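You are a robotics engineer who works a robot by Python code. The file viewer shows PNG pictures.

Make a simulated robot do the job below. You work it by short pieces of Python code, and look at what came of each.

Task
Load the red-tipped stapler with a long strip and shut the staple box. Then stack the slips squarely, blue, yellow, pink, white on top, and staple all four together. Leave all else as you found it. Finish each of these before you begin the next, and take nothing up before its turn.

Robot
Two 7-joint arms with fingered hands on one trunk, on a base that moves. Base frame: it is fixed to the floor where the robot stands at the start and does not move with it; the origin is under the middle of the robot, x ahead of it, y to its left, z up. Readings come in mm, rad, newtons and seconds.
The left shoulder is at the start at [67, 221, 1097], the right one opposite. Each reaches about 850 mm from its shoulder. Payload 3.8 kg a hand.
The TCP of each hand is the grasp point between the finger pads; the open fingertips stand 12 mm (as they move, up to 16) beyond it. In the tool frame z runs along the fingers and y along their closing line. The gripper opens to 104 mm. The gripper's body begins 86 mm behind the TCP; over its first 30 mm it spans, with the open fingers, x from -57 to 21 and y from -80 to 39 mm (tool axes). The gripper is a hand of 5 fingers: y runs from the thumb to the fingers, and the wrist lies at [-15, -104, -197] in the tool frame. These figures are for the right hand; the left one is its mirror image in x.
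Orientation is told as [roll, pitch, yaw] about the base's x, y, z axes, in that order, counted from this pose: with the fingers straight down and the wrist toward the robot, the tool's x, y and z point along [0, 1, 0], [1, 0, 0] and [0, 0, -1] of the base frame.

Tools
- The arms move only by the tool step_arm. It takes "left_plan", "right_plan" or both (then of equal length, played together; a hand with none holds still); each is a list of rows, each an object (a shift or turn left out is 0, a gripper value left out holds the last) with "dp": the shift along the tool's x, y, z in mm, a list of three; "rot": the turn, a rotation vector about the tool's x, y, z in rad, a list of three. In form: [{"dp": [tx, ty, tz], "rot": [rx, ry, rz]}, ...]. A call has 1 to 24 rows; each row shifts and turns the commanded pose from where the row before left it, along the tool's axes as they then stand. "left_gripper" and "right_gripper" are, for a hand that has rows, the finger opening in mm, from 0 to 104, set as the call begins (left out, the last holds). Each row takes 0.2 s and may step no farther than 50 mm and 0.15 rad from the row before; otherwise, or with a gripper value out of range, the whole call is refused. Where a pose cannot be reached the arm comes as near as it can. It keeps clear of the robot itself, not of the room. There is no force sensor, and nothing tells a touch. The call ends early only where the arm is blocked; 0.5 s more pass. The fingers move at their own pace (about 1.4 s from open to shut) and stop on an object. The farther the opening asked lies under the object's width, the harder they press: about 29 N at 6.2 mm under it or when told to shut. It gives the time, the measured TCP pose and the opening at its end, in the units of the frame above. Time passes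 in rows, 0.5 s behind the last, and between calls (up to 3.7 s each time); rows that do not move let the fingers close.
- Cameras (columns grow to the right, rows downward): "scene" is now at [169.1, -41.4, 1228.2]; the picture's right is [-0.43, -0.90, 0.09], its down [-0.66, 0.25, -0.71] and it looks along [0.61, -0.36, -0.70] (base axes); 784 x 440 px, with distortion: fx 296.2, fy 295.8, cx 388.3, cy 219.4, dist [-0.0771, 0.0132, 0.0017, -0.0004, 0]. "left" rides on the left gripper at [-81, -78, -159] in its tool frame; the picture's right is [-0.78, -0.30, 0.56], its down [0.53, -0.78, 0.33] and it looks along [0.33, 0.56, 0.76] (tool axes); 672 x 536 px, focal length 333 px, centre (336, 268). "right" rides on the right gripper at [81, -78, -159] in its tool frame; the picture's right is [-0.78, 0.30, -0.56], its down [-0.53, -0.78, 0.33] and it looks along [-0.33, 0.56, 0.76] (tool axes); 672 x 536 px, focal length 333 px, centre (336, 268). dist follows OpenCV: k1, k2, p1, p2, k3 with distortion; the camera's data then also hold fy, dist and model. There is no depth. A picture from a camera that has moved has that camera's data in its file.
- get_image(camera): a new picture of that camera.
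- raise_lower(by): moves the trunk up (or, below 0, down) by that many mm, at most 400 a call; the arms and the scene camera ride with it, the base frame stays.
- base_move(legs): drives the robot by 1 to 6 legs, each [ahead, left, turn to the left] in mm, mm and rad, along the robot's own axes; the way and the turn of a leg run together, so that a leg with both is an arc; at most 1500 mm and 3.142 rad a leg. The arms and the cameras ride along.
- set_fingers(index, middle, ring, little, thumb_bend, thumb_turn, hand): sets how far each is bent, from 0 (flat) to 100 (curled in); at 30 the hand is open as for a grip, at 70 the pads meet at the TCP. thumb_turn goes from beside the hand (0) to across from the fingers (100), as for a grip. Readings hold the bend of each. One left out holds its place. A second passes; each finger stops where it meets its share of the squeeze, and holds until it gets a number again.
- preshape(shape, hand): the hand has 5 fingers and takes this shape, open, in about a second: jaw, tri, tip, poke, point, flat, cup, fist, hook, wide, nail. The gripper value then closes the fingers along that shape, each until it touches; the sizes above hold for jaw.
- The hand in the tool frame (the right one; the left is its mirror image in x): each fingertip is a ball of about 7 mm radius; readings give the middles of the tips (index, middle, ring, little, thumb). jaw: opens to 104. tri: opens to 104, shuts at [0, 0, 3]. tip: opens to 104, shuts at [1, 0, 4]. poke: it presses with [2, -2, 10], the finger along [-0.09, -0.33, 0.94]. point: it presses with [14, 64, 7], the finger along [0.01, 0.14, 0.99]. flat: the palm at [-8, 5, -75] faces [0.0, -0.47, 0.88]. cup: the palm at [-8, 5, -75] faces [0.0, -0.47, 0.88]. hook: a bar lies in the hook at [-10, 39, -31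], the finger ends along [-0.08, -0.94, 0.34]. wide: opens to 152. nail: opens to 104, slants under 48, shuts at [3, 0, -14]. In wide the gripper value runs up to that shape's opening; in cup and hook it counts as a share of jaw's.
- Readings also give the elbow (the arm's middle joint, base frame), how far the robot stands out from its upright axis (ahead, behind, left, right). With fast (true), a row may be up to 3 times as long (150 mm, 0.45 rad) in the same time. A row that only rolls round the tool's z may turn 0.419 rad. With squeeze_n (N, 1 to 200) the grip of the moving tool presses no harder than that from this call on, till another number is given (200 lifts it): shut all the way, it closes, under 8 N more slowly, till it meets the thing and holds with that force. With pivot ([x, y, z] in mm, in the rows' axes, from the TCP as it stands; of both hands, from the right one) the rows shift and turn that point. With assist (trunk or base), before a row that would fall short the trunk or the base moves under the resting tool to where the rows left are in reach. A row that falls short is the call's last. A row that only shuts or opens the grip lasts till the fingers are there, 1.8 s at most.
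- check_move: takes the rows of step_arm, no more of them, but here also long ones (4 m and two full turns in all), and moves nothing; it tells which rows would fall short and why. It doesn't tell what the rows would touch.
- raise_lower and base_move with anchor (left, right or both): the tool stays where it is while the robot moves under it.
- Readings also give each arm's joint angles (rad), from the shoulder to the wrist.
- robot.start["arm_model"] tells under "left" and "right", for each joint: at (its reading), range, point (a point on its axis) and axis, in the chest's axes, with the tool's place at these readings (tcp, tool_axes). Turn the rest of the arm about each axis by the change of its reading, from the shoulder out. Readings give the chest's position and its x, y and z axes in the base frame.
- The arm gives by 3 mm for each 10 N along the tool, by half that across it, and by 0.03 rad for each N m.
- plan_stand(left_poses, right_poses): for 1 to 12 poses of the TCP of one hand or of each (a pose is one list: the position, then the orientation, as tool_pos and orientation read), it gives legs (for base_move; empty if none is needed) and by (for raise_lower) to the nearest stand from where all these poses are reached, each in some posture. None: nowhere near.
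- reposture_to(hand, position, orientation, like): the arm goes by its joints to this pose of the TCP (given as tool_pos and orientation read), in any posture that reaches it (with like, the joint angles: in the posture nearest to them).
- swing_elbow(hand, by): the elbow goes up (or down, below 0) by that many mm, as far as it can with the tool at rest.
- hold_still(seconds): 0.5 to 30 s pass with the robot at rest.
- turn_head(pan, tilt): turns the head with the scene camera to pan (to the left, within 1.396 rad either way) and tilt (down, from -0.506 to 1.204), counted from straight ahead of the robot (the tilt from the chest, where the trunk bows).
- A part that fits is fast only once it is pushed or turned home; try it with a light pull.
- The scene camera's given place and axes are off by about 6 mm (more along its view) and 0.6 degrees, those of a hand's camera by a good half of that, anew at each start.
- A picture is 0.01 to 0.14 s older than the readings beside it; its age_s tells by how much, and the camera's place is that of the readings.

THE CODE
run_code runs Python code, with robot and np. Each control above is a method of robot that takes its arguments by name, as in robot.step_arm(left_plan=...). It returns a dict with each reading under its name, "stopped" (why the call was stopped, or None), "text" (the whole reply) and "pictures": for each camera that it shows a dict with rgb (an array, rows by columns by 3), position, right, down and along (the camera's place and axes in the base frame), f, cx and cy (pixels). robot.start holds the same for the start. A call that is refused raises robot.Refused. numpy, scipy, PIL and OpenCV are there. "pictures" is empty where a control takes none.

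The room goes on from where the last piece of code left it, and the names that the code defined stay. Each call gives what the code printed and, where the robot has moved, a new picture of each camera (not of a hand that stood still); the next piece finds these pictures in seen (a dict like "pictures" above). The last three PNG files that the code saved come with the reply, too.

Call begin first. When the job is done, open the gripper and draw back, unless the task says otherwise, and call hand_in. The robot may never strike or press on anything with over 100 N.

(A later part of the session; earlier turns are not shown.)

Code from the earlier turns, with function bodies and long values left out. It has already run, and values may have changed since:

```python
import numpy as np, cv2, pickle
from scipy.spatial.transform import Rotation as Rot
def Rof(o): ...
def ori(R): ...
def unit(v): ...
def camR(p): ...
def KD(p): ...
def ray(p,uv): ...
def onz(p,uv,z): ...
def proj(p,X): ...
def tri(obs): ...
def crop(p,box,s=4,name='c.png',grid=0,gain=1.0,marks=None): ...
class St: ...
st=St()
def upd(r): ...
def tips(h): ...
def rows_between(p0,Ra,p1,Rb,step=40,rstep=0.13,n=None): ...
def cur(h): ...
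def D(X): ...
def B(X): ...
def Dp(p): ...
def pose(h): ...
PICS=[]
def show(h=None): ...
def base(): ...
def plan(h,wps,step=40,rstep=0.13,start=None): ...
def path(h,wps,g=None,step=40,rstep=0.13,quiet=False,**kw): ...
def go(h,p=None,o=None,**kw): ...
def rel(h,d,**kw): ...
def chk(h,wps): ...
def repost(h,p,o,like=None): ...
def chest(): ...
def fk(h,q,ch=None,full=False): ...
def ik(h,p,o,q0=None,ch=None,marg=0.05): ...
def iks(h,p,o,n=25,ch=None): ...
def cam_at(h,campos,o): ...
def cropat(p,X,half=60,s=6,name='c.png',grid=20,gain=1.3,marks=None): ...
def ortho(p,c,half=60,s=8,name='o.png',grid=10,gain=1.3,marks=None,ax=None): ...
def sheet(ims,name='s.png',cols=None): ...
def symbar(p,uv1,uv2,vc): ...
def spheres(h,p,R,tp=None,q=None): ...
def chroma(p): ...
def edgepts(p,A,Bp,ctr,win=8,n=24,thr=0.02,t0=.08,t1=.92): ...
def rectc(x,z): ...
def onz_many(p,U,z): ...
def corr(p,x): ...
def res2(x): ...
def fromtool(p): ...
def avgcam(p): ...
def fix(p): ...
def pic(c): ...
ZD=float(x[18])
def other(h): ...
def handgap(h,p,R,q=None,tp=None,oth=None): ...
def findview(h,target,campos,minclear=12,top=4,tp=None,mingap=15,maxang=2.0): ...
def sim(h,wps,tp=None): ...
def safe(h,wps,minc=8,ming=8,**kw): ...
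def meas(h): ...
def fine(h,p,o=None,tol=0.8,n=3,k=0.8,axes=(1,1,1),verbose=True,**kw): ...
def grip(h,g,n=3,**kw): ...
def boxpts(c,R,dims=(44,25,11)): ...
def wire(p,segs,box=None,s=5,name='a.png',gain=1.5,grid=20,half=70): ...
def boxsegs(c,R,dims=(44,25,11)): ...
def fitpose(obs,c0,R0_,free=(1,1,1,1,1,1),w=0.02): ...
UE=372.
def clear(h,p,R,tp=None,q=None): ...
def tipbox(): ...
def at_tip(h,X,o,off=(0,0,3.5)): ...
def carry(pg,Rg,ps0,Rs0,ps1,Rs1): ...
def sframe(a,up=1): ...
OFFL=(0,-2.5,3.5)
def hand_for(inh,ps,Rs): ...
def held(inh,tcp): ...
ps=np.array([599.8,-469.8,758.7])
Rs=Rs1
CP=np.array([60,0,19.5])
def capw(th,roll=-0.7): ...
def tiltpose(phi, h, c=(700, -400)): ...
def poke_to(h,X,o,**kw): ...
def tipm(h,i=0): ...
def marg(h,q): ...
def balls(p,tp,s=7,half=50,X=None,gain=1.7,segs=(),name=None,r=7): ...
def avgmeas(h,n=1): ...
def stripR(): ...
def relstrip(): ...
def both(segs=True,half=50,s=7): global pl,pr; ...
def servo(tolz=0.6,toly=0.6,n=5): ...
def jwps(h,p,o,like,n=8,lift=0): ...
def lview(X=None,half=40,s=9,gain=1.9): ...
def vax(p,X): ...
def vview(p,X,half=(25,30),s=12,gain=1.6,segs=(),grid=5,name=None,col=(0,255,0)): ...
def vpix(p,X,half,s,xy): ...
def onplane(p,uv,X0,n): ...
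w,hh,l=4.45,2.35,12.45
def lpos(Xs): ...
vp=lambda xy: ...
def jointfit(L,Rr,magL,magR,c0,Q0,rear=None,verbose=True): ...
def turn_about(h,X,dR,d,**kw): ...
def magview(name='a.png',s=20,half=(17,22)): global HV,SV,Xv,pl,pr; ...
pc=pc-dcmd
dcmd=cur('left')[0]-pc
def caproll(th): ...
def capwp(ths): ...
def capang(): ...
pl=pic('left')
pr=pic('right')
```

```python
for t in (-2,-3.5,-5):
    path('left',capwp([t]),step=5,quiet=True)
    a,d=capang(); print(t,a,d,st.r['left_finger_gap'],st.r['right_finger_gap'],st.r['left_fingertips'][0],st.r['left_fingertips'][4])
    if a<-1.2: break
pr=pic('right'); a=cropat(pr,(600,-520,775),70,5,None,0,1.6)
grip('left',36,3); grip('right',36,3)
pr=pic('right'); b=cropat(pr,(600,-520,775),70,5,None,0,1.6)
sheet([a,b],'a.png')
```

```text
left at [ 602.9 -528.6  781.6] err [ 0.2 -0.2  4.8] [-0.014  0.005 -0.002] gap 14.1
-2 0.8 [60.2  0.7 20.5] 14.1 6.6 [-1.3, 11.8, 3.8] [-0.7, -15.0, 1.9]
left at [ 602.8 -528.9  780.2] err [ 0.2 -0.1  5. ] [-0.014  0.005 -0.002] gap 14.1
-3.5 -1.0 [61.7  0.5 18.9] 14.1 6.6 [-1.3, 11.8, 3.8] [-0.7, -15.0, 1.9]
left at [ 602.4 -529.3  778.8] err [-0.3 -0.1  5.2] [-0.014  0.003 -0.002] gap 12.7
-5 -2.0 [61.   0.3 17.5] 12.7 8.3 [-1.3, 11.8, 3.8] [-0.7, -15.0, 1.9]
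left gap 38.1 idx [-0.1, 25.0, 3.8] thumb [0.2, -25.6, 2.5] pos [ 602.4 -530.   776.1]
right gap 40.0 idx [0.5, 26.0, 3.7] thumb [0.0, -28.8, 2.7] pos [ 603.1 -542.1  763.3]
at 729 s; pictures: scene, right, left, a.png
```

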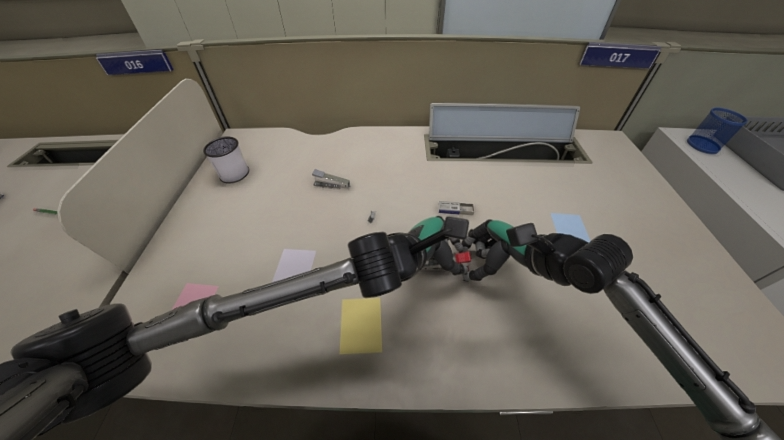

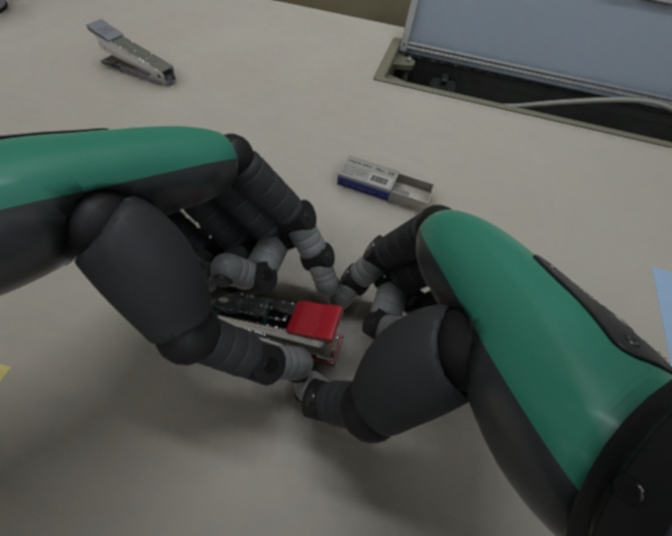

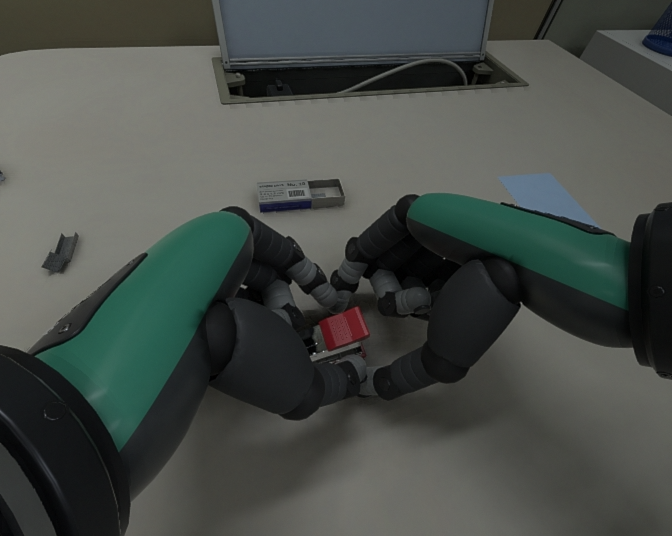

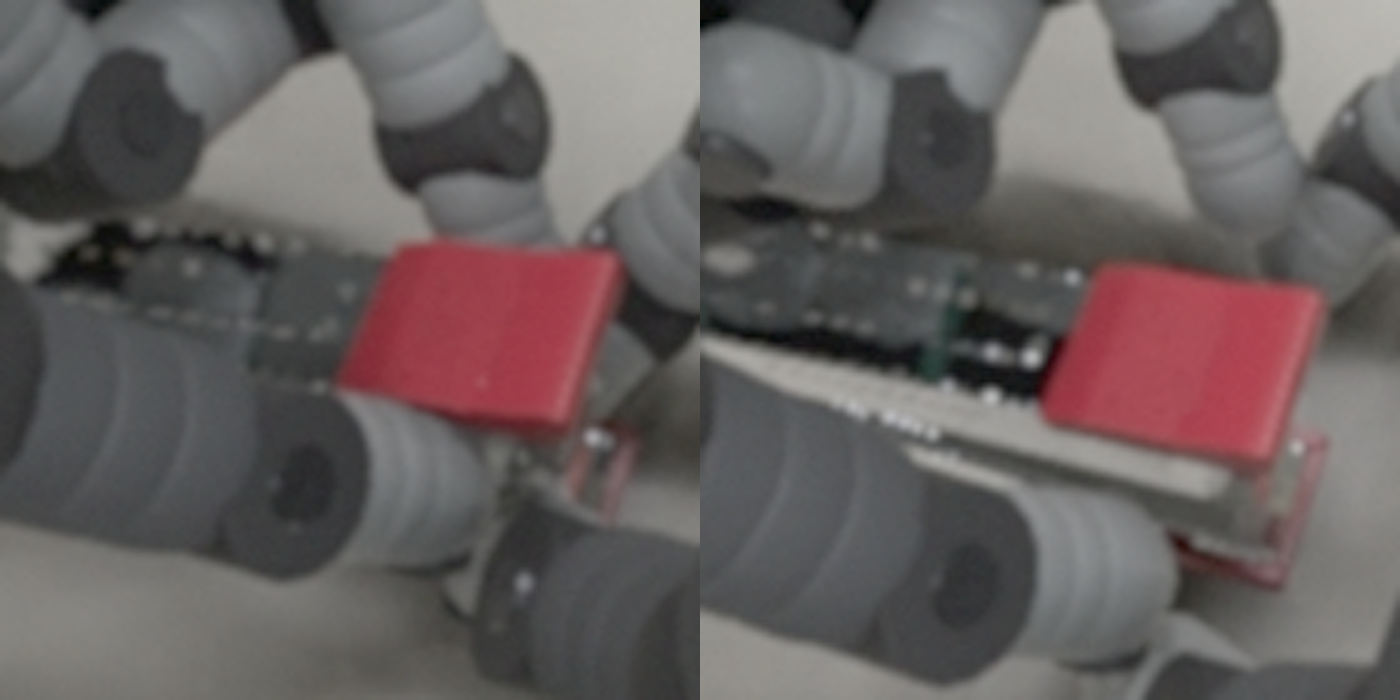

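```python
rel('left',[0,22,32],step=10); rel('right',[0,-30,35],step=10)
rel('left',[0,10,25]); rel('right',[0,-70,35])
V=findview('left',(600,-510,768),(470,-505,830),minclear=30,maxang=1.8,mingap=20,top=4)
for v in V: print(v)
# earlier pictures of the shut upright stapler
for p in PICS:
    if p['cam']!='scene':
        d=np.array([600,-510,768.])-p['position']
        if np.linalg.norm(d)<260 and abs(d[0])>abs(d[1])*0.7 and p['id']<len(PICS)-60:
            u=proj(p,[600,-510,768.])[0]
            if 20<u[0]<650 and 20<u[1]<520: print(p['id'],p['cam'],p['position'].round(0),end=' | ')
```

```text
left at [ 601.6 -505.5  808.2] err [-1.1  1.7  2.6] [-0.013  0.002 -0.002] gap 35.9
right at [ 603.  -573.3  798.7] err [ 3.2 -0.1 -0.3] [-0.002 -0.005 -0.002] gap 38.7
left at [ 600.5 -497.4  834.9] err [-2.1 -0.2  4.3] [-0.013  0.002 -0.003] gap 35.7
right at [ 600.5 -642.7  834.5] err [0.6 0.4 0.5] [ 0.002 -0.005 -0.003] gap 38.7
(1.25, array([ 661.9, -487.1,  802.3]), array([ 0.774, -0.342, -0.976]), (450, 300), 32, 99, array([ 1.39,  0.35, -1.78,  1.89, -0.15, -1.22,  0.88]))
(1.33, array([ 663.5, -523.5,  841.9]), array([ 0.85 , -0.649, -1.191]), (520, 420), 48, 94, array([ 1.29,  0.41, -1.73,  1.89, -0.58, -1.  ,  1.1 ]))
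(1.35, array([ 664.4, -504.6,  842.2]), array([ 0.734, -0.807, -1.028]), (520, 420), 48, 116, array([ 1.19,  0.45, -1.68,  1.9 , -0.73, -1.07,  1.28]))
(1.36, array([ 661. , -541.9,  838.2]), array([ 0.924, -0.479, -1.318]), (520, 420), 48, 73, array([ 1.38,  0.36, -1.77,  1.87, -0.41, -0.95,  0.91]))
3 left [ 482. -425.  958.] | 107 left [ 493. -412.  962.] | 108 left [ 496. -414.  964.] | 109 left [ 496. -414.  964.] | 110 left [ 496. -414.  945.] | 111 left [ 497. -413.  943.] | 112 left [ 496. -413.  941.] | 113 left [ 496. -414.  941.] | 114 left [ 496. -412.  963.] | 115 left [ 420. -426.  812.] | 119 left [ 459. -400.  947.] | 120 left [ 460. -402.  944.] | 121 left [ 461. -402.  923.] | 122 left [ 461. -401.  924.] | 123 left [ 461. -401.  923.] | 124 left [ 462. -401.  932.] | 137 right [ 528. -412.  947.] | 141 left [ 503. -493.  924.] | 142 left [ 575. -513.  966.] | 143 right [ 530. -581.  940.] | 144 right [ 529. -580.  938.] | 145 right [ 529. -554.  936.] | 146 right [ 529. -555.  935.] | 148 right [ 529. -555.  935.] | 149 left [ 521. -472.  983.] | 150 left [ 521. -478.  972.] | 151 left [ 522. -479.  972.] | 152 left [ 523. -487.  956.] | 153 left [ 523. -487.  956.] | 154 right [ 529. -555.  935.] | 156 right [ 529. -555.  935.] | 157 right [ 529. -555.  935.] | 158 right [ 529. -555.  935.] | 159 right [ 529. -555.  935.] | 160 right [ 529. -555.  935.] | 161 right [ 529. -555.  935.] | 162 right [ 529. -555.  935.] | 163 right [ 529. -555.  935.] | 164 right [ 529. -555.  935.] | 166 left [ 552. -527.  907.] | 222 right [ 702. -488.  817.] | 223 right [ 702. -488.  817.] | 224 right [ 702. -488.  817.] | 225 right [ 702. -488.  817.] |
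at 733 s; pictures: scene, right, left
```

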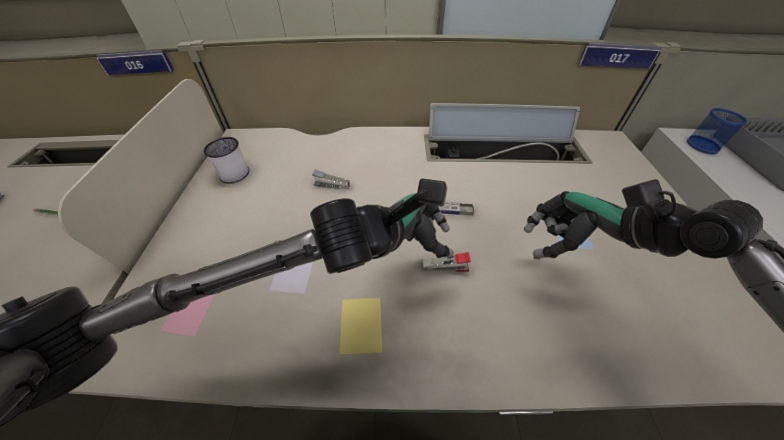

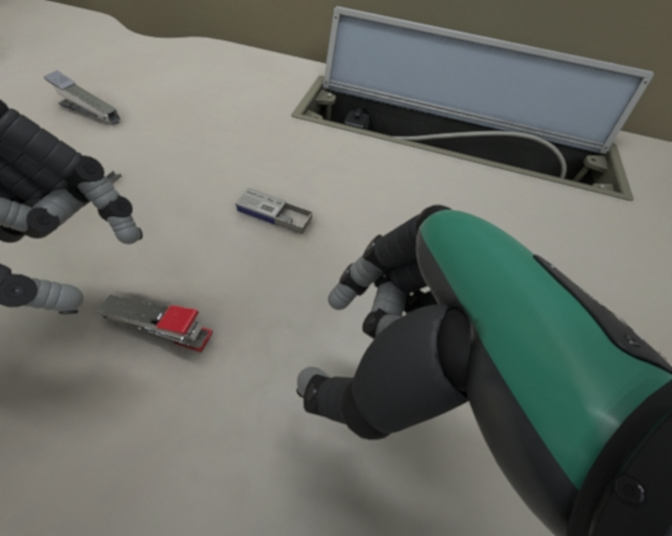

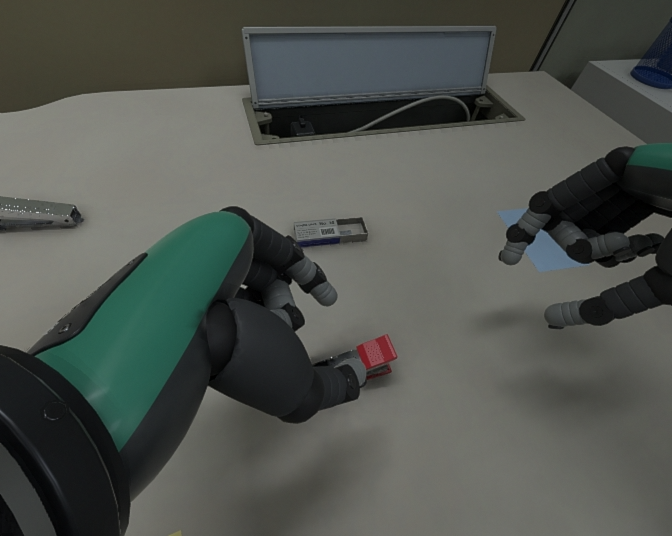

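```python
p141=PICS[141]; P,R=p141['poses']['left']; print(P,ori(R))
ok=safe('left',[(P,R)],minc=25,ming=15)
pl=pic('left')
axs=((0,-1,0),(0,0,1))
a=ortho(p141,(590.3,-508,770),(55,35),10,None,10,1.8,None,axs); b=ortho(pl,(590.3,-508,770),(55,35),10,None,10,1.8,None,axs)
sheet([a,b],'a.png',1)
```

```text
[ 640.21  -426.373  801.2  ] [-0.006 -0.353 -0.1  ]
left at [ 637.7 -426.6  803.2] err [-2.5 -0.2  2. ] [-0.01   0.004 -0.001] gap 35.7
at 736 s; pictures: scene, left, a.png
```

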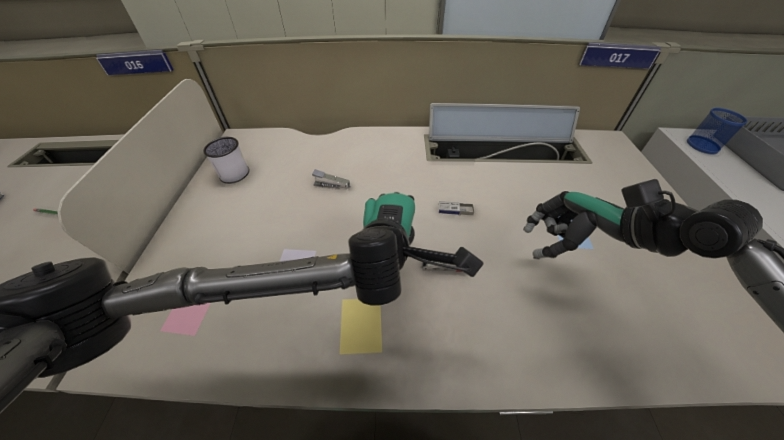

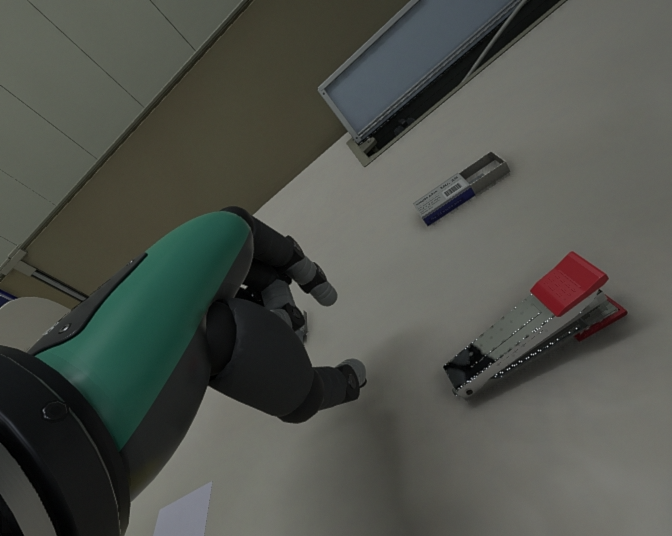

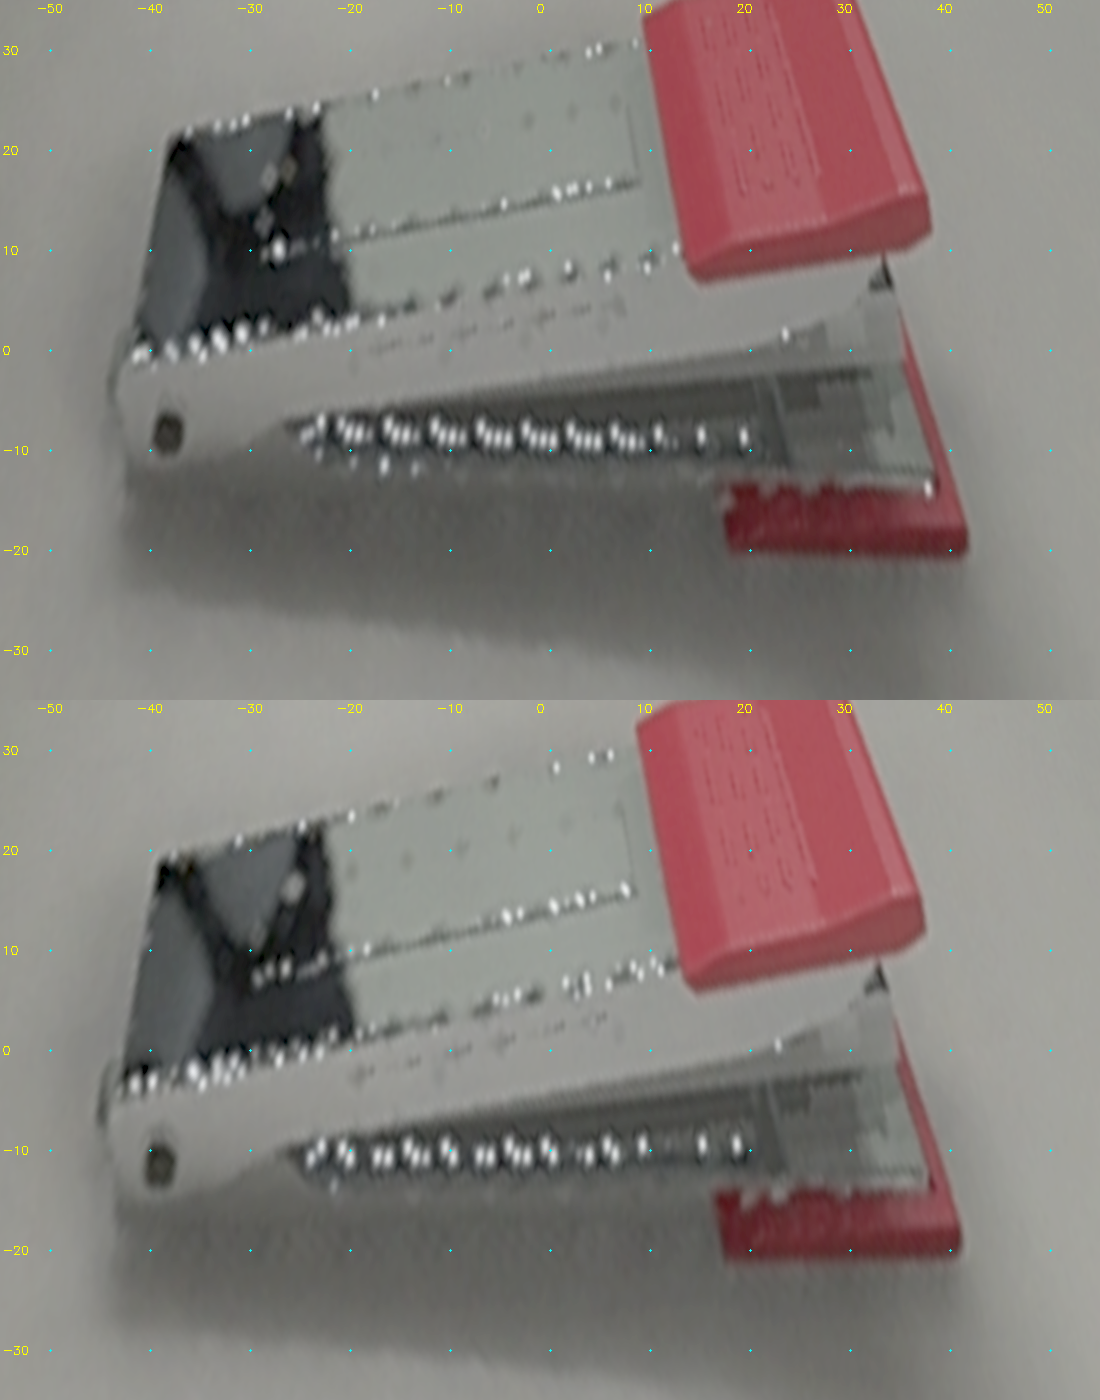

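```python
T=np.array([720,-365,753.])
ims=[];PV=[]
for cp in ((700,-450,820),(650,-340,850)):
    V=findview('left',T,cp,minclear=42,maxang=1.8,mingap=30,top=4)
    for v in V: print(v)
```

```text
(1.62, array([ 837.3, -308.1,  807.2]), array([ 0.877,  0.043, -0.989]), (580, 120), 45, 261, array([ 1.58,  0.53, -1.73,  1.45,  0.4 , -0.75,  0.22]))
(1.78, array([ 841.9, -334. ,  817.2]), array([ 0.968,  0.124, -1.141]), (580, 120), 53, 261, array([ 1.64,  0.49, -1.81,  1.44,  0.42, -0.68,  0.09]))
(1.94, array([ 841.9, -361.2,  824.2]), array([ 1.048,  0.217, -1.286]), (580, 120), 58, 250, array([ 1.7 ,  0.44, -1.89,  1.43,  0.44, -0.62, -0.02]))
(2.09, array([ 837.3, -388.6,  828. ]), array([ 1.114,  0.32 , -1.427]), (580, 120), 60, 226, array([ 1.77,  0.39, -1.98,  1.43,  0.46, -0.55, -0.12]))
at 736 s; pictures: none, as the robot has not moved
```

```python
OBS={'grey':((835,-295,750),(865,-200,790)),'red':((588,-552,750),(611,-462,789)),'box':((728,-583,750),(762,-505,762)),'cup':((1000,10,750),(1100,110,860))}
IGN=set()
def clear(h,p,R,tp=None,q=None):
    S=spheres(h,np.array(p,float),R,tp,q)
    du=np.maximum(UE-S[:,0],0); dz=S[:,2]-ZD
    d=np.where(du>0,np.hypot(du,np.maximum(dz,0)),dz)-S[:,3]
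    dp=np.sqrt(np.maximum(540-S[:,0],0)**2+np.maximum(np.abs(S[:,1]-95)-10,0)**2+np.maximum(S[:,2]-1080,0)**2)-S[:,3]
    d=np.minimum(d,dp)
    for k,(lo,hi) in OBS.items():
        if k in IGN: continue
        e=np.maximum(np.maximum(np.array(lo)-S[:,:3],S[:,:3]-np.array(hi)),0); d=np.minimum(d,np.linalg.norm(e,axis=1)-S[:,3])
    return d
for cp in ((690,-460,840),(640,-400,860),(640,-330,880),(720,-420,880)):
    print(cp)
    for v in findview('left',T,cp,minclear=25,maxang=1.8,mingap=30,top=2): print('  ',v)
```

```text
(690, -460, 840)
   (0.83, array([ 771.9, -288.7,  796.8]), array([ 0.63 , -0.407,  0.131]), (520, 420), 25, 151, array([ 1.34,  0.28, -1.55,  1.38,  0.  , -1.7 ,  1.19]))
   (0.9, array([ 758.2, -278.2,  825.1]), array([ 0.708, -0.572,  0.197]), (590, 440), 50, 151, array([ 1.34,  0.26, -1.58,  1.39, -0.14, -1.87,  1.24]))
(640, -400, 860)
   (0.55, array([ 790.1, -287.5,  807.9]), array([ 0.281, -0.681, -0.064]), (590, 440), 29, 202, array([ 1.22,  0.62, -1.49,  1.69, -0.31, -1.23,  1.47]))
   (0.62, array([ 803.6, -306. ,  811.9]), array([ 0.412, -0.61 , -0.298]), (590, 440), 29, 202, array([ 1.28,  0.61, -1.51,  1.66, -0.23, -1.08,  1.3 ]))
(640, -330, 880)
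   (1.34, array([ 820.3, -339.8,  807.1]), array([ 0.105, -0.644, -0.623]), (590, 440), 30, 274, array([ 1.26,  0.71, -1.42,  1.49, -0.08, -0.25,  1.25]))
   (1.52, array([ 820. , -362.3,  813.1]), array([ 0.237, -0.607, -0.865]), (590, 440), 37, 274, array([ 1.39,  0.67, -1.56,  1.43,  0.08, -0.12,  1.05]))
(720, -420, 880)
   (1.75, array([ 700.6, -238.6,  811.7]), array([0.874, 0.42 , 0.412]), (580, 120), 40, 204, array([ 1.64,  0.18, -1.74,  1.01,  0.99, -1.88,  0.76]))
   (1.77, array([ 673.4, -244.7,  809.1]), array([0.833, 0.35 , 0.581]), (580, 120), 39, 204, array([ 1.72,  0.2 , -1.86,  1.11,  1.18, -1.9 ,  1.04]))
at 736 s; pictures: none, as the robot has not moved
```

```python
PV=[]
for p_,o_ in (((758.2,-278.2,825.1),(0.708,-0.572,0.197)),((820.3,-339.8,812),(0.105,-0.644,-0.623))):
    if safe('left',[(np.array(p_)+[0,0,20],Rof(o_)),(p_,Rof(o_))],minc=20,ming=20): PV.append(pic('left'))
sheet([vview(p,T,(28,22),13,gain=1.9) for p in PV],'a.png')
print([p['position'] for p in PV])
```

```text
left at [ 757.6 -277.5  826.9] err [-0.6  0.7  1.8] [-0.018  0.003 -0.002] gap 35.7
left at [ 818.7 -339.8  815.5] err [-1.6 -0.   3.5] [-0.012  0.001 -0.002] gap 35.7
[array([ 688.365, -460.655,  843.995]), array([ 635.85 , -328.556,  888.881])]
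at 741 s; pictures: scene, left, a.png
```

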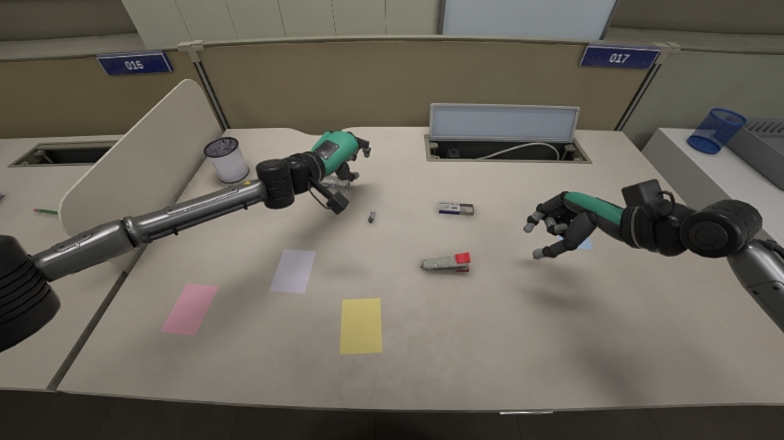

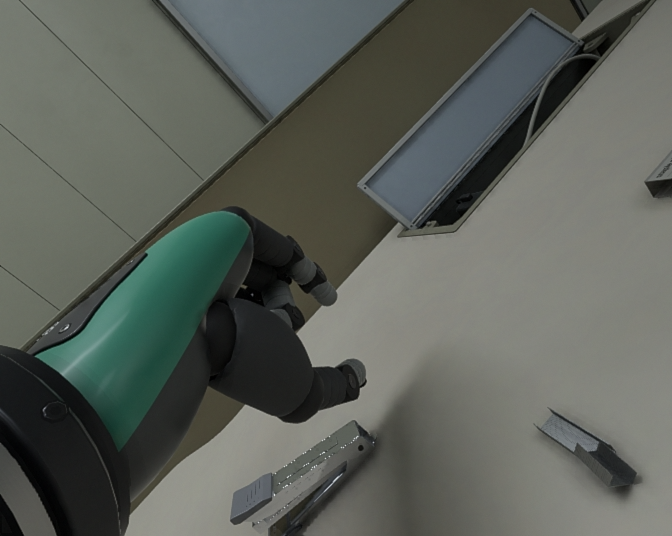

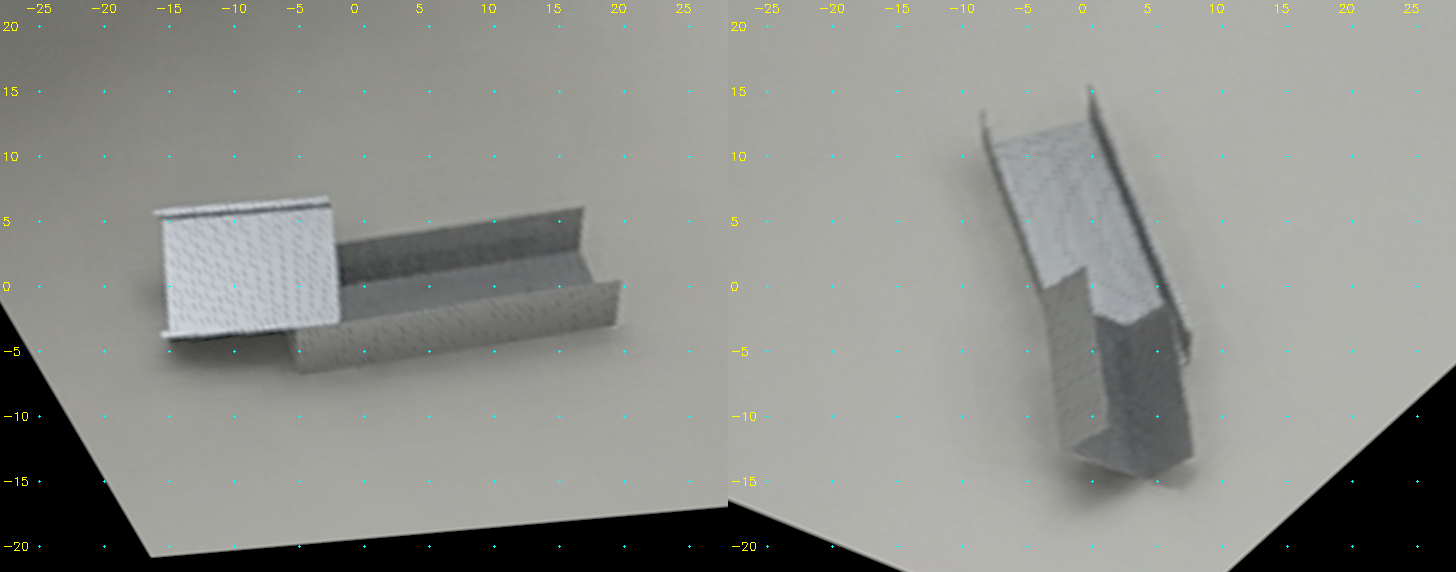

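```python
v0=lambda xy: vpix(PV[0],T,(28,22),13,xy); v1=lambda xy: vpix(PV[1],T,(28,22),13,(xy[0]-728,xy[1]))
w=4.65
obs=[(PV[0],(l,w,hh),v0((585,207))),(PV[0],(l,-w,hh),v0((622,280))),(PV[0],(l,-w,-hh),v0((616,323))),(PV[0],(-l,-w,hh),v0((298,330))),(PV[0],(-l,-w,-hh),v0((300,374))),
     (PV[1],(l,w,hh),v1((983,110))),(PV[1],(l,-w,hh),v1((1090,85))),(PV[1],(-l,-w,hh),v1((1190,335)))]
cL,RLs=fitpose(obs,np.array([725,-366,752.4]),np.eye(3),free=(1,1,1,0,0,1)); yL=Rot.from_matrix(RLs).as_rotvec()[2]; print(cL,yL)
# left hand to a watching spot on the left, right hand to poke
V=findview('left',(735,-365,753),(700,-230,880),minclear=30,maxang=2.2,mingap=30,top=3)
for v in V: print(v)
```

```text
px res 3.17
[ 725.979 -366.303  752.149] -0.10641909196584715
(1.15, array([ 855.7, -339.7,  839.5]), array([ 0.761, -0.224, -1.697]), (580, 120), 37, 324, array([ 1.66,  0.53, -1.81,  1.03, -0.31,  0.53,  0.9 ]))
(1.17, array([ 844.2, -358.8,  856.6]), array([ 0.895, -0.159, -1.858]), (580, 120), 63, 303, array([ 1.6 ,  0.56, -1.65,  1.1 , -0.47,  0.57,  0.8 ]))
(1.25, array([ 827.9, -376.6,  871. ]), array([ 1.017, -0.073, -2.007]), (580, 120), 88, 283, array([ 1.52,  0.59, -1.5 ,  1.18, -0.63,  0.62,  0.71]))
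at 741 s; pictures: none, as the robot has not moved
```

```python
ok=safe('left',[((790,-300,880),None),((670,-170,890),Rof([-0.3,-0.2,-0.5]))],minc=20,ming=20)
upd(robot.preshape(shape='nail',hand='left')); grip('left',18,2)
upd(robot.preshape(shape='poke',hand='right')); print(st.r['right_fingertips'])
eL=np.array([np.cos(yL),np.sin(yL),0])
tipR=np.array(st.r['right_fingertips'][0]); oP=[0.15,-0.35,0]
Xp=cL+eL*7; Xp[2]=760.3
pp=Xp-Rof(oP)@tipR
ok=safe('right',[((680,-480,860),Rof(oP)),(pp+[0,0,50],None),(pp+[0,0,10],None)],minc=5,ming=20)
fine('right',pp+[0,0,4],oP,tol=0.7,n=2,step=6)
pr=pic('right'); cropat(pr,cL,50,8,'a.png',20,1.6);
```

```text
left at [ 670.6 -166.4  888.7] err [ 0.6  3.6 -1.3] [-0.01  -0.004  0.001] gap 35.7
left gap 19.0 idx [-3.3, 16.4, -14.0] thumb [-1.7, -16.9, -15.4] pos [ 670.9 -166.6  889.5]
[[1.7, 7.1, 4.9], [-8.5, -4.4, -41.9], [-24.2, -7.3, -51.5], [-37.3, -9.4, -55.9], [10.1, 0.8, -38.0]]
right at [ 727.7 -369.1  772.3] err [3.  0.3 0.1] [-0.004  0.    -0.003] gap 0.0
right at [ 726.2 -369.7  766.5] err [3.6 0.9 0.6] [-0.002  0.    -0.002] gap 0.0
right fine [ 725.1 -369.9  766. ] err [ 0.4 -0.5 -0.2] [-0.002 -0.    -0.002] it 2 cmd [ 722.6 -370.6  765.9]
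at 754 s; pictures: scene, right, left, a.png
```

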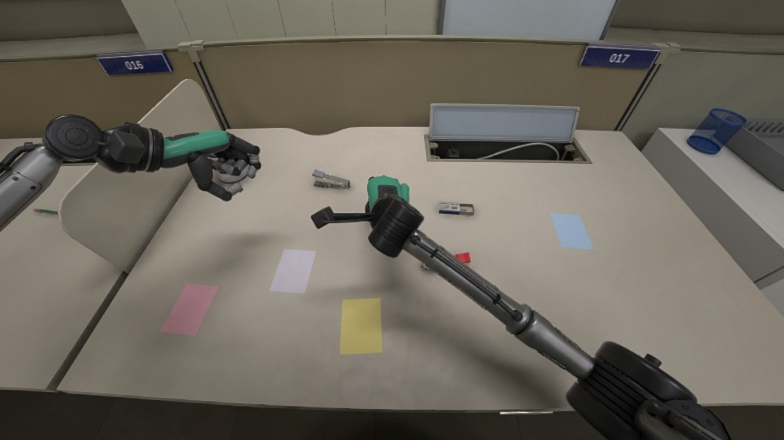

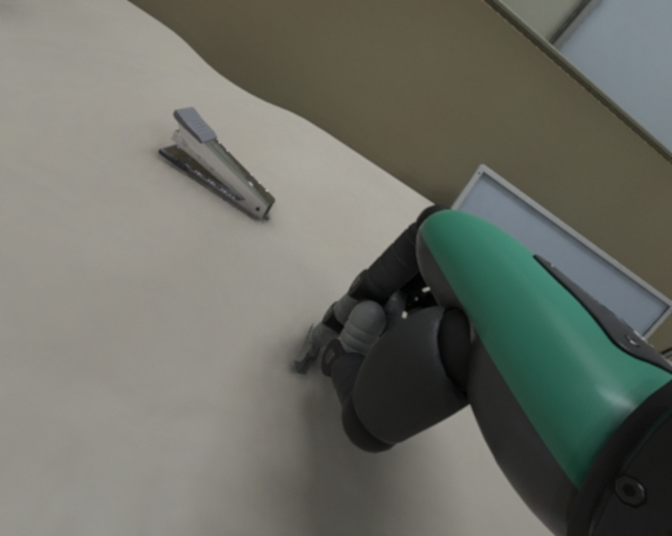

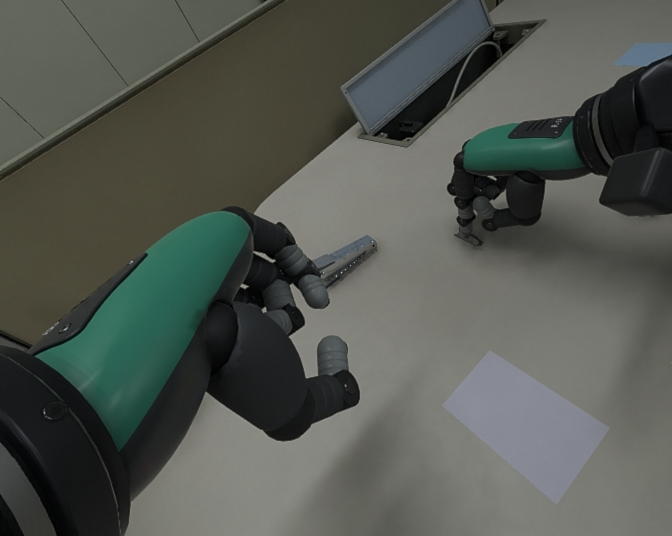

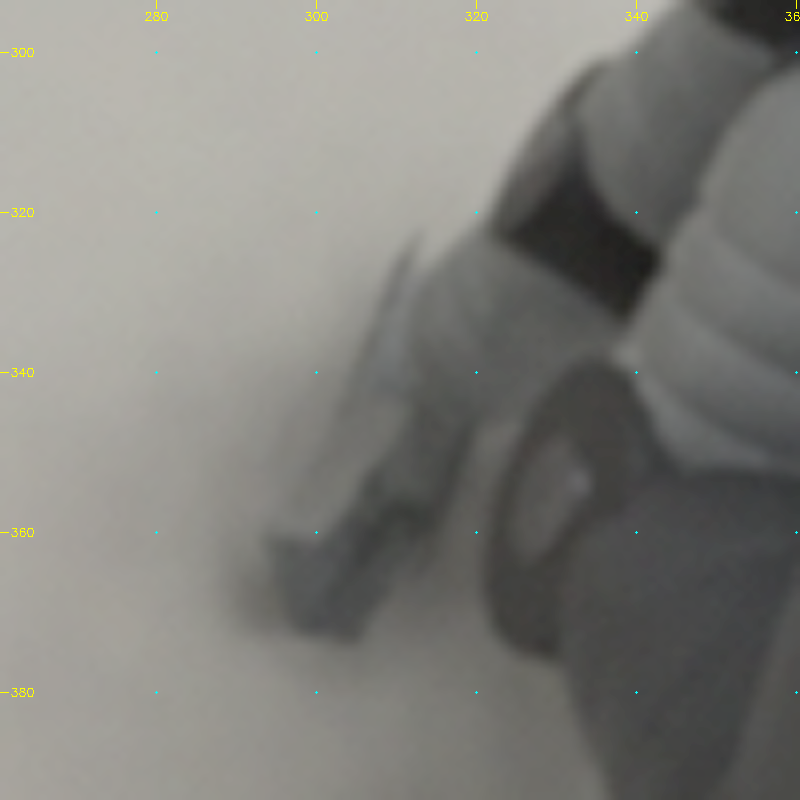

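```python
pl=pic('left'); a=vview(pl,cL+[5,0,5],(40,20),9,gain=1.9)
rel('right',[0,0,-6],step=2)
P,R=meas('right'); print((P+R@st.r['right_fingertips'][0]).round(1),st.r['right_fingertips'][0])
pl=pic('left'); b=vview(pl,cL+[5,0,5],(40,20),9,gain=1.9)
rel('right',eL*35,step=5)
P,R=meas('right'); print((P+R@st.r['right_fingertips'][0]).round(1),st.r['right_fingertips'][0])
pl=pic('left'); c_=vview(pl,cL+[15,0,5],(40,20),9,gain=1.9)
rel('right',[0,0,30],step=8)
pl=pic('left'); d_=vview(pl,cL+[15,0,5],(40,20),9,gain=1.9)
sheet([a,b,c_,d_],'a.png',2)
```

```text
right at [ 725.1 -371.1  762.9] err [ 2.5 -0.5  3. ] [ 0.004 -0.005 -0.001] gap 0.0
[ 725.8 -367.4  759.8] [2.0, -0.2, 3.6]
right at [ 759.3 -373.3  762.1] err [1.9 1.  2.2] [ 0.002 -0.001 -0.002] gap 0.0
[ 761.2 -371.   759.6] [1.6, 1.4, 3.0]
right at [ 759.7 -374.4  790.5] err [ 2.3 -0.   0.6] [ 0.002 -0.001 -0.002] gap 0.0
at 759 s; pictures: scene, right, a.png
```

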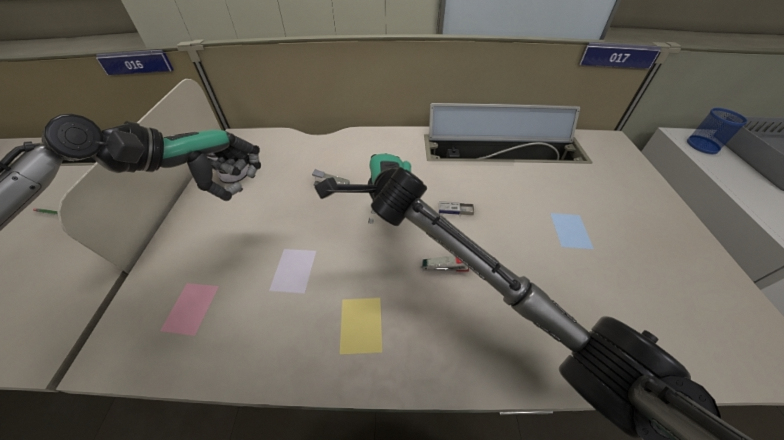

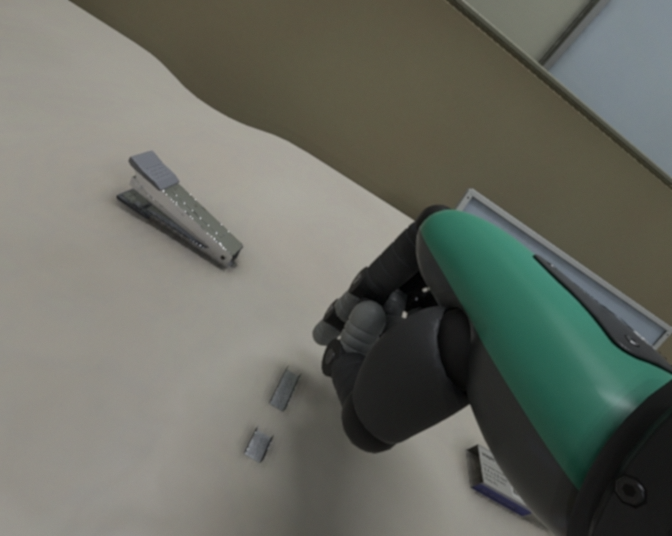

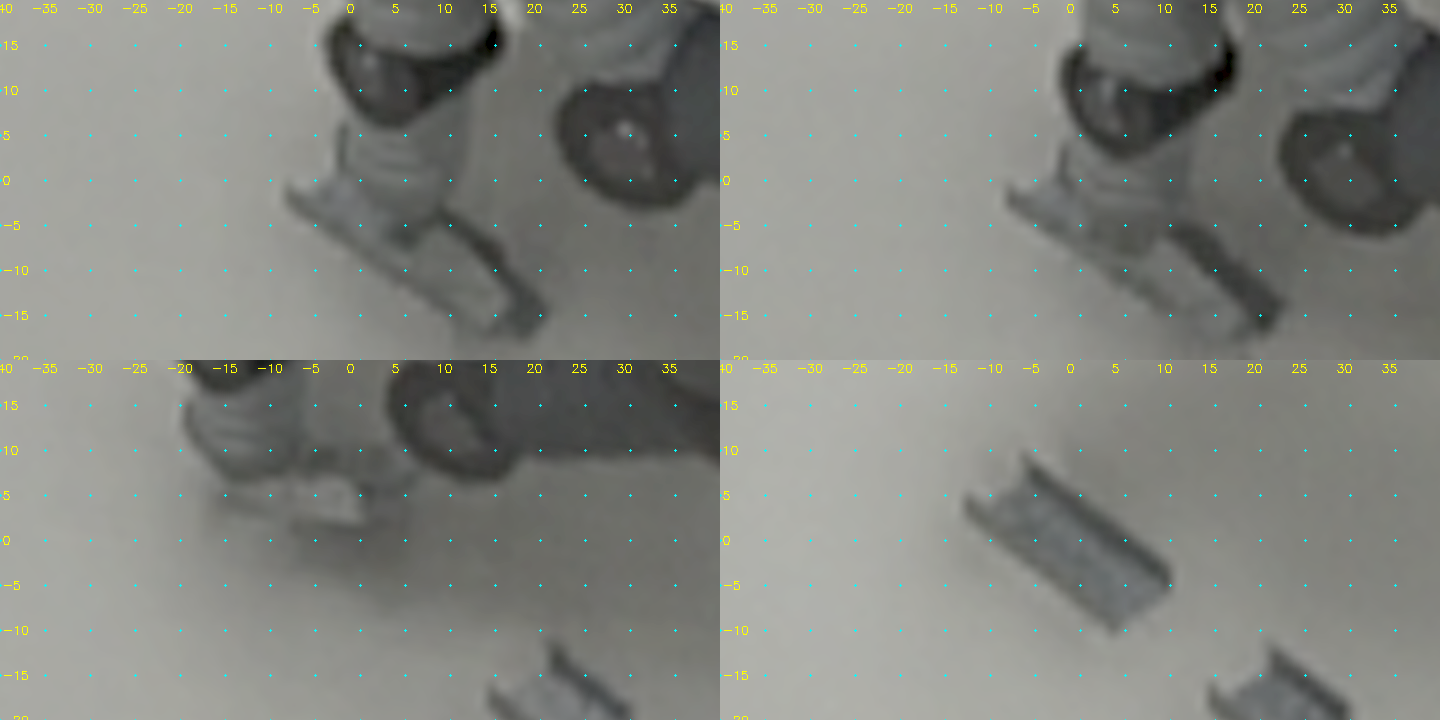

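```python
pr=pic('right'); pl=pic('left')
sheet([ortho(pr,(730,-366,754.7),(25,40),9,None,10,1.5),ortho(pl,(730,-366,754.7),(25,40),9,None,10,1.8)],'a.png')
```

```text
at 759 s; pictures: a.png
```

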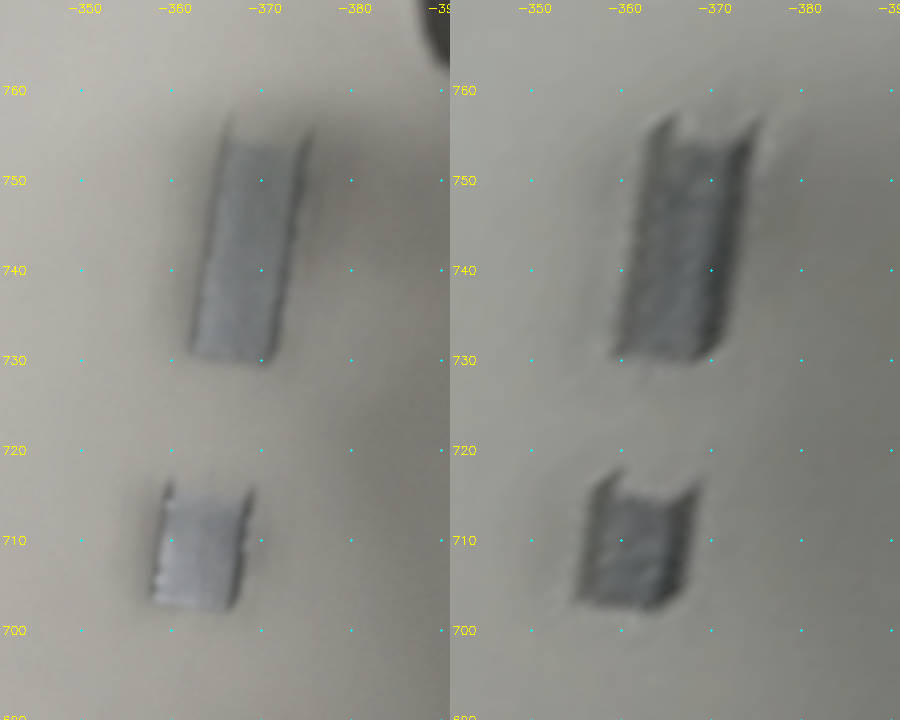

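```python
tipR=np.array(st.r['right_fingertips'][0]); print(tipR)
pp=np.array([744.3,-368.8,760.0])-Rof(oP)@tipR
fine('right',pp+[0,0,4],oP,tol=0.7,n=2,step=10)
rel('right',[0,0,-5],step=2)
P,R=meas('right'); print((P+R@st.r['right_fingertips'][0]).round(1))
rel('right',[0,42,0],step=5)
rel('right',[0,0,35],step=8)
upd(robot.preshape(shape='nail',hand='right')); grip('right',31,2)
go('right',[735,-350,800],[0,0,-0.1])
pr=pic('right'); pl=pic('left')
sheet([ortho(pr,(730,-345,754.7),(40,40),8,None,10,1.5),ortho(pl,(730,-345,754.7),(40,40),8,None,10,1.8)],'a.png')
```

```text
[1.6 1.4 3. ]
right at [ 744.5 -370.2  767.8] err [2.5 0.7 1.7] [ 0.002 -0.002 -0.002] gap 0.0
right at [ 744.6 -372.4  766.1] err [ 4.4 -1.   1.5] [ 0.004 -0.002 -0.002] gap 0.0
right fine [ 740.7 -369.6  765.4] err [-1.3  1.3 -0.7] [ 0.002 -0.002 -0.002] it 2 cmd [ 738.5 -370.3  764.2]
right at [ 740.4 -370.   762.9] err [1.9 0.3 3.7] [ 0.002 -0.006 -0.001] gap 0.0
[ 741.4 -366.9  761.3]
right at [ 740.8 -327.8  759.9] err [2.3 0.4 0.7] [-0.002  0.001 -0.004] gap 0.0
right at [ 742.  -328.4  795.4] err [ 3.5 -0.1  1.2] [-0.002 -0.001 -0.004] gap 0.0
right gap 31.8 idx [1.6, 21.9, -13.8] thumb [1.9, -23.7, -15.1] pos [ 742.1 -328.3  795.1]
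right at [ 737.2 -348.6  800.3] err [2.2 1.4 0.3] [-0.002 -0.005 -0.002] gap 31.8
at 771 s; pictures: scene, right, a.png
```

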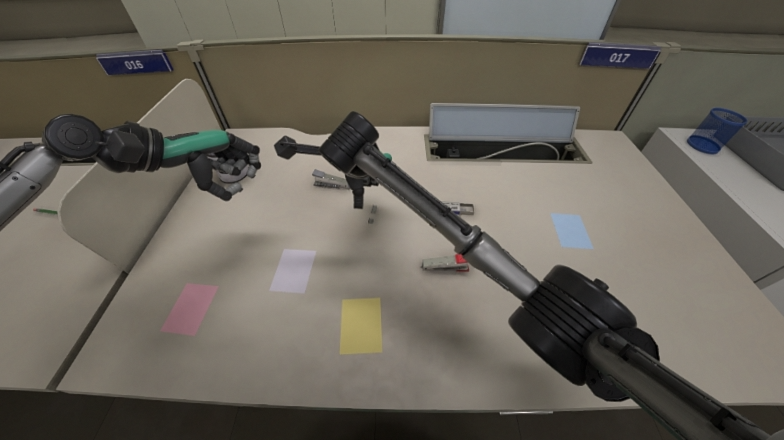

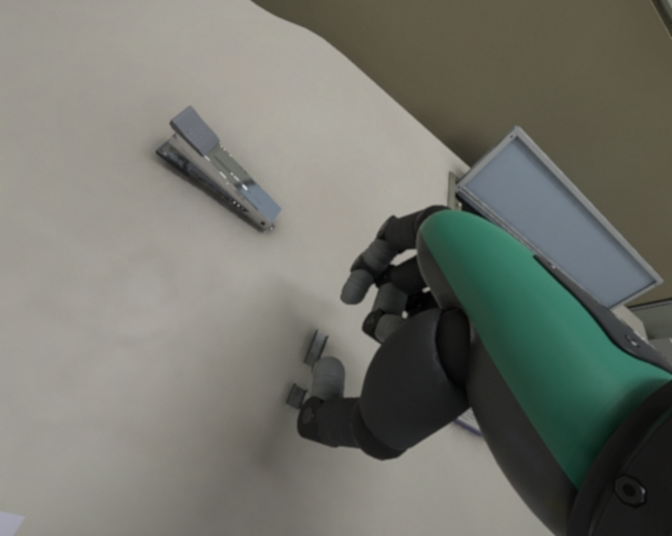

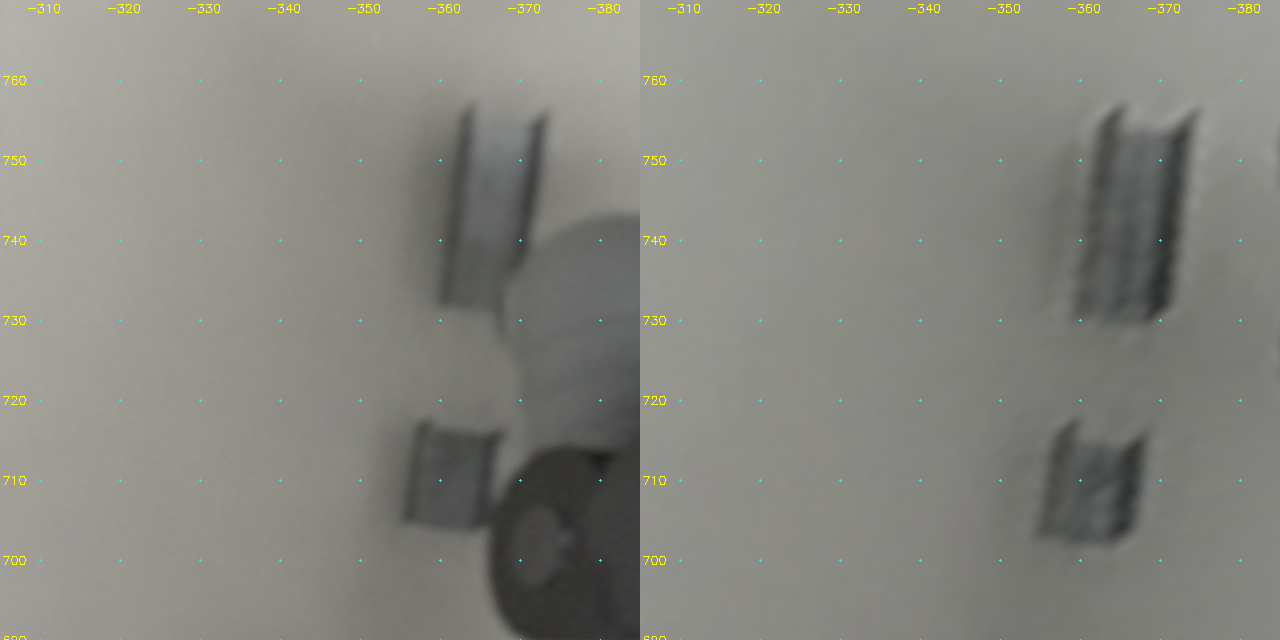

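```python
grip('right',6,3)
oN=[0,0,-0.1]; RN=Rof(oN); NC=np.array([3.0,-1.0,-14.0])   # ball-line centre in the right tool
def nailp(X,R,zb): 
    p=np.array([X[0],X[1],zb])-R@NC; return p
go('right',nailp((744.5,-386),RN,775),RN,step=15)
fine('right',nailp((744.5,-386),RN,759.5),RN,tol=0.7,n=2,step=6)
rel('right',[0,54,0],step=5)
rel('right',[0,-6,0],step=5,quiet=True); rel('right',[0,0,30],step=10)
grip('right',31,2)
go('right',[745,-335,790],RN)
pr=pic('right'); pl=pic('left')
sheet([ortho(pr,(730,-340,754.7),(40,40),8,None,10,1.5),ortho(pl,(730,-340,754.7),(40,40),8,None,10,1.8)],'a.png')
```

```text
right gap 5.9 idx [4.0, 10.6, -13.3] thumb [3.4, -11.9, -15.1] pos [ 737.3 -348.5  800.5]
right at [ 746.9 -388.3  762.4] err [1.7 0.8 1.4] [-0.003 -0.007 -0.002] gap 5.9
right at [ 746.4 -389.5  744.4] err [3.4 0.5 0.1] [-0.003 -0.005 -0.003] gap 5.9
right fine [ 745.5 -389.2  744.5] err [ 0.3 -0.1 -1. ] [-0.003 -0.004 -0.003] it 2 cmd [ 743.  -390.   744.3]
right at [ 746.3 -335.5  743.5] err [ 3.4  0.5 -0.8] [-0.003 -0.005 -0.003] gap 5.9
right at [ 744.5 -341.   773.6] err [ 1.5  1.  -0.7] [-0.003 -0.006 -0.003] gap 5.9
right gap 30.8 idx [2.0, 23.5, -13.9] thumb [1.4, -22.8, -15.4] pos [ 744.6 -341.   773.3]
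right at [ 746.8 -334.7  789.9] err [ 1.8  0.3 -0.1] [-0.004 -0.005 -0.001] gap 30.8
at 782 s; pictures: scene, right, a.png
```

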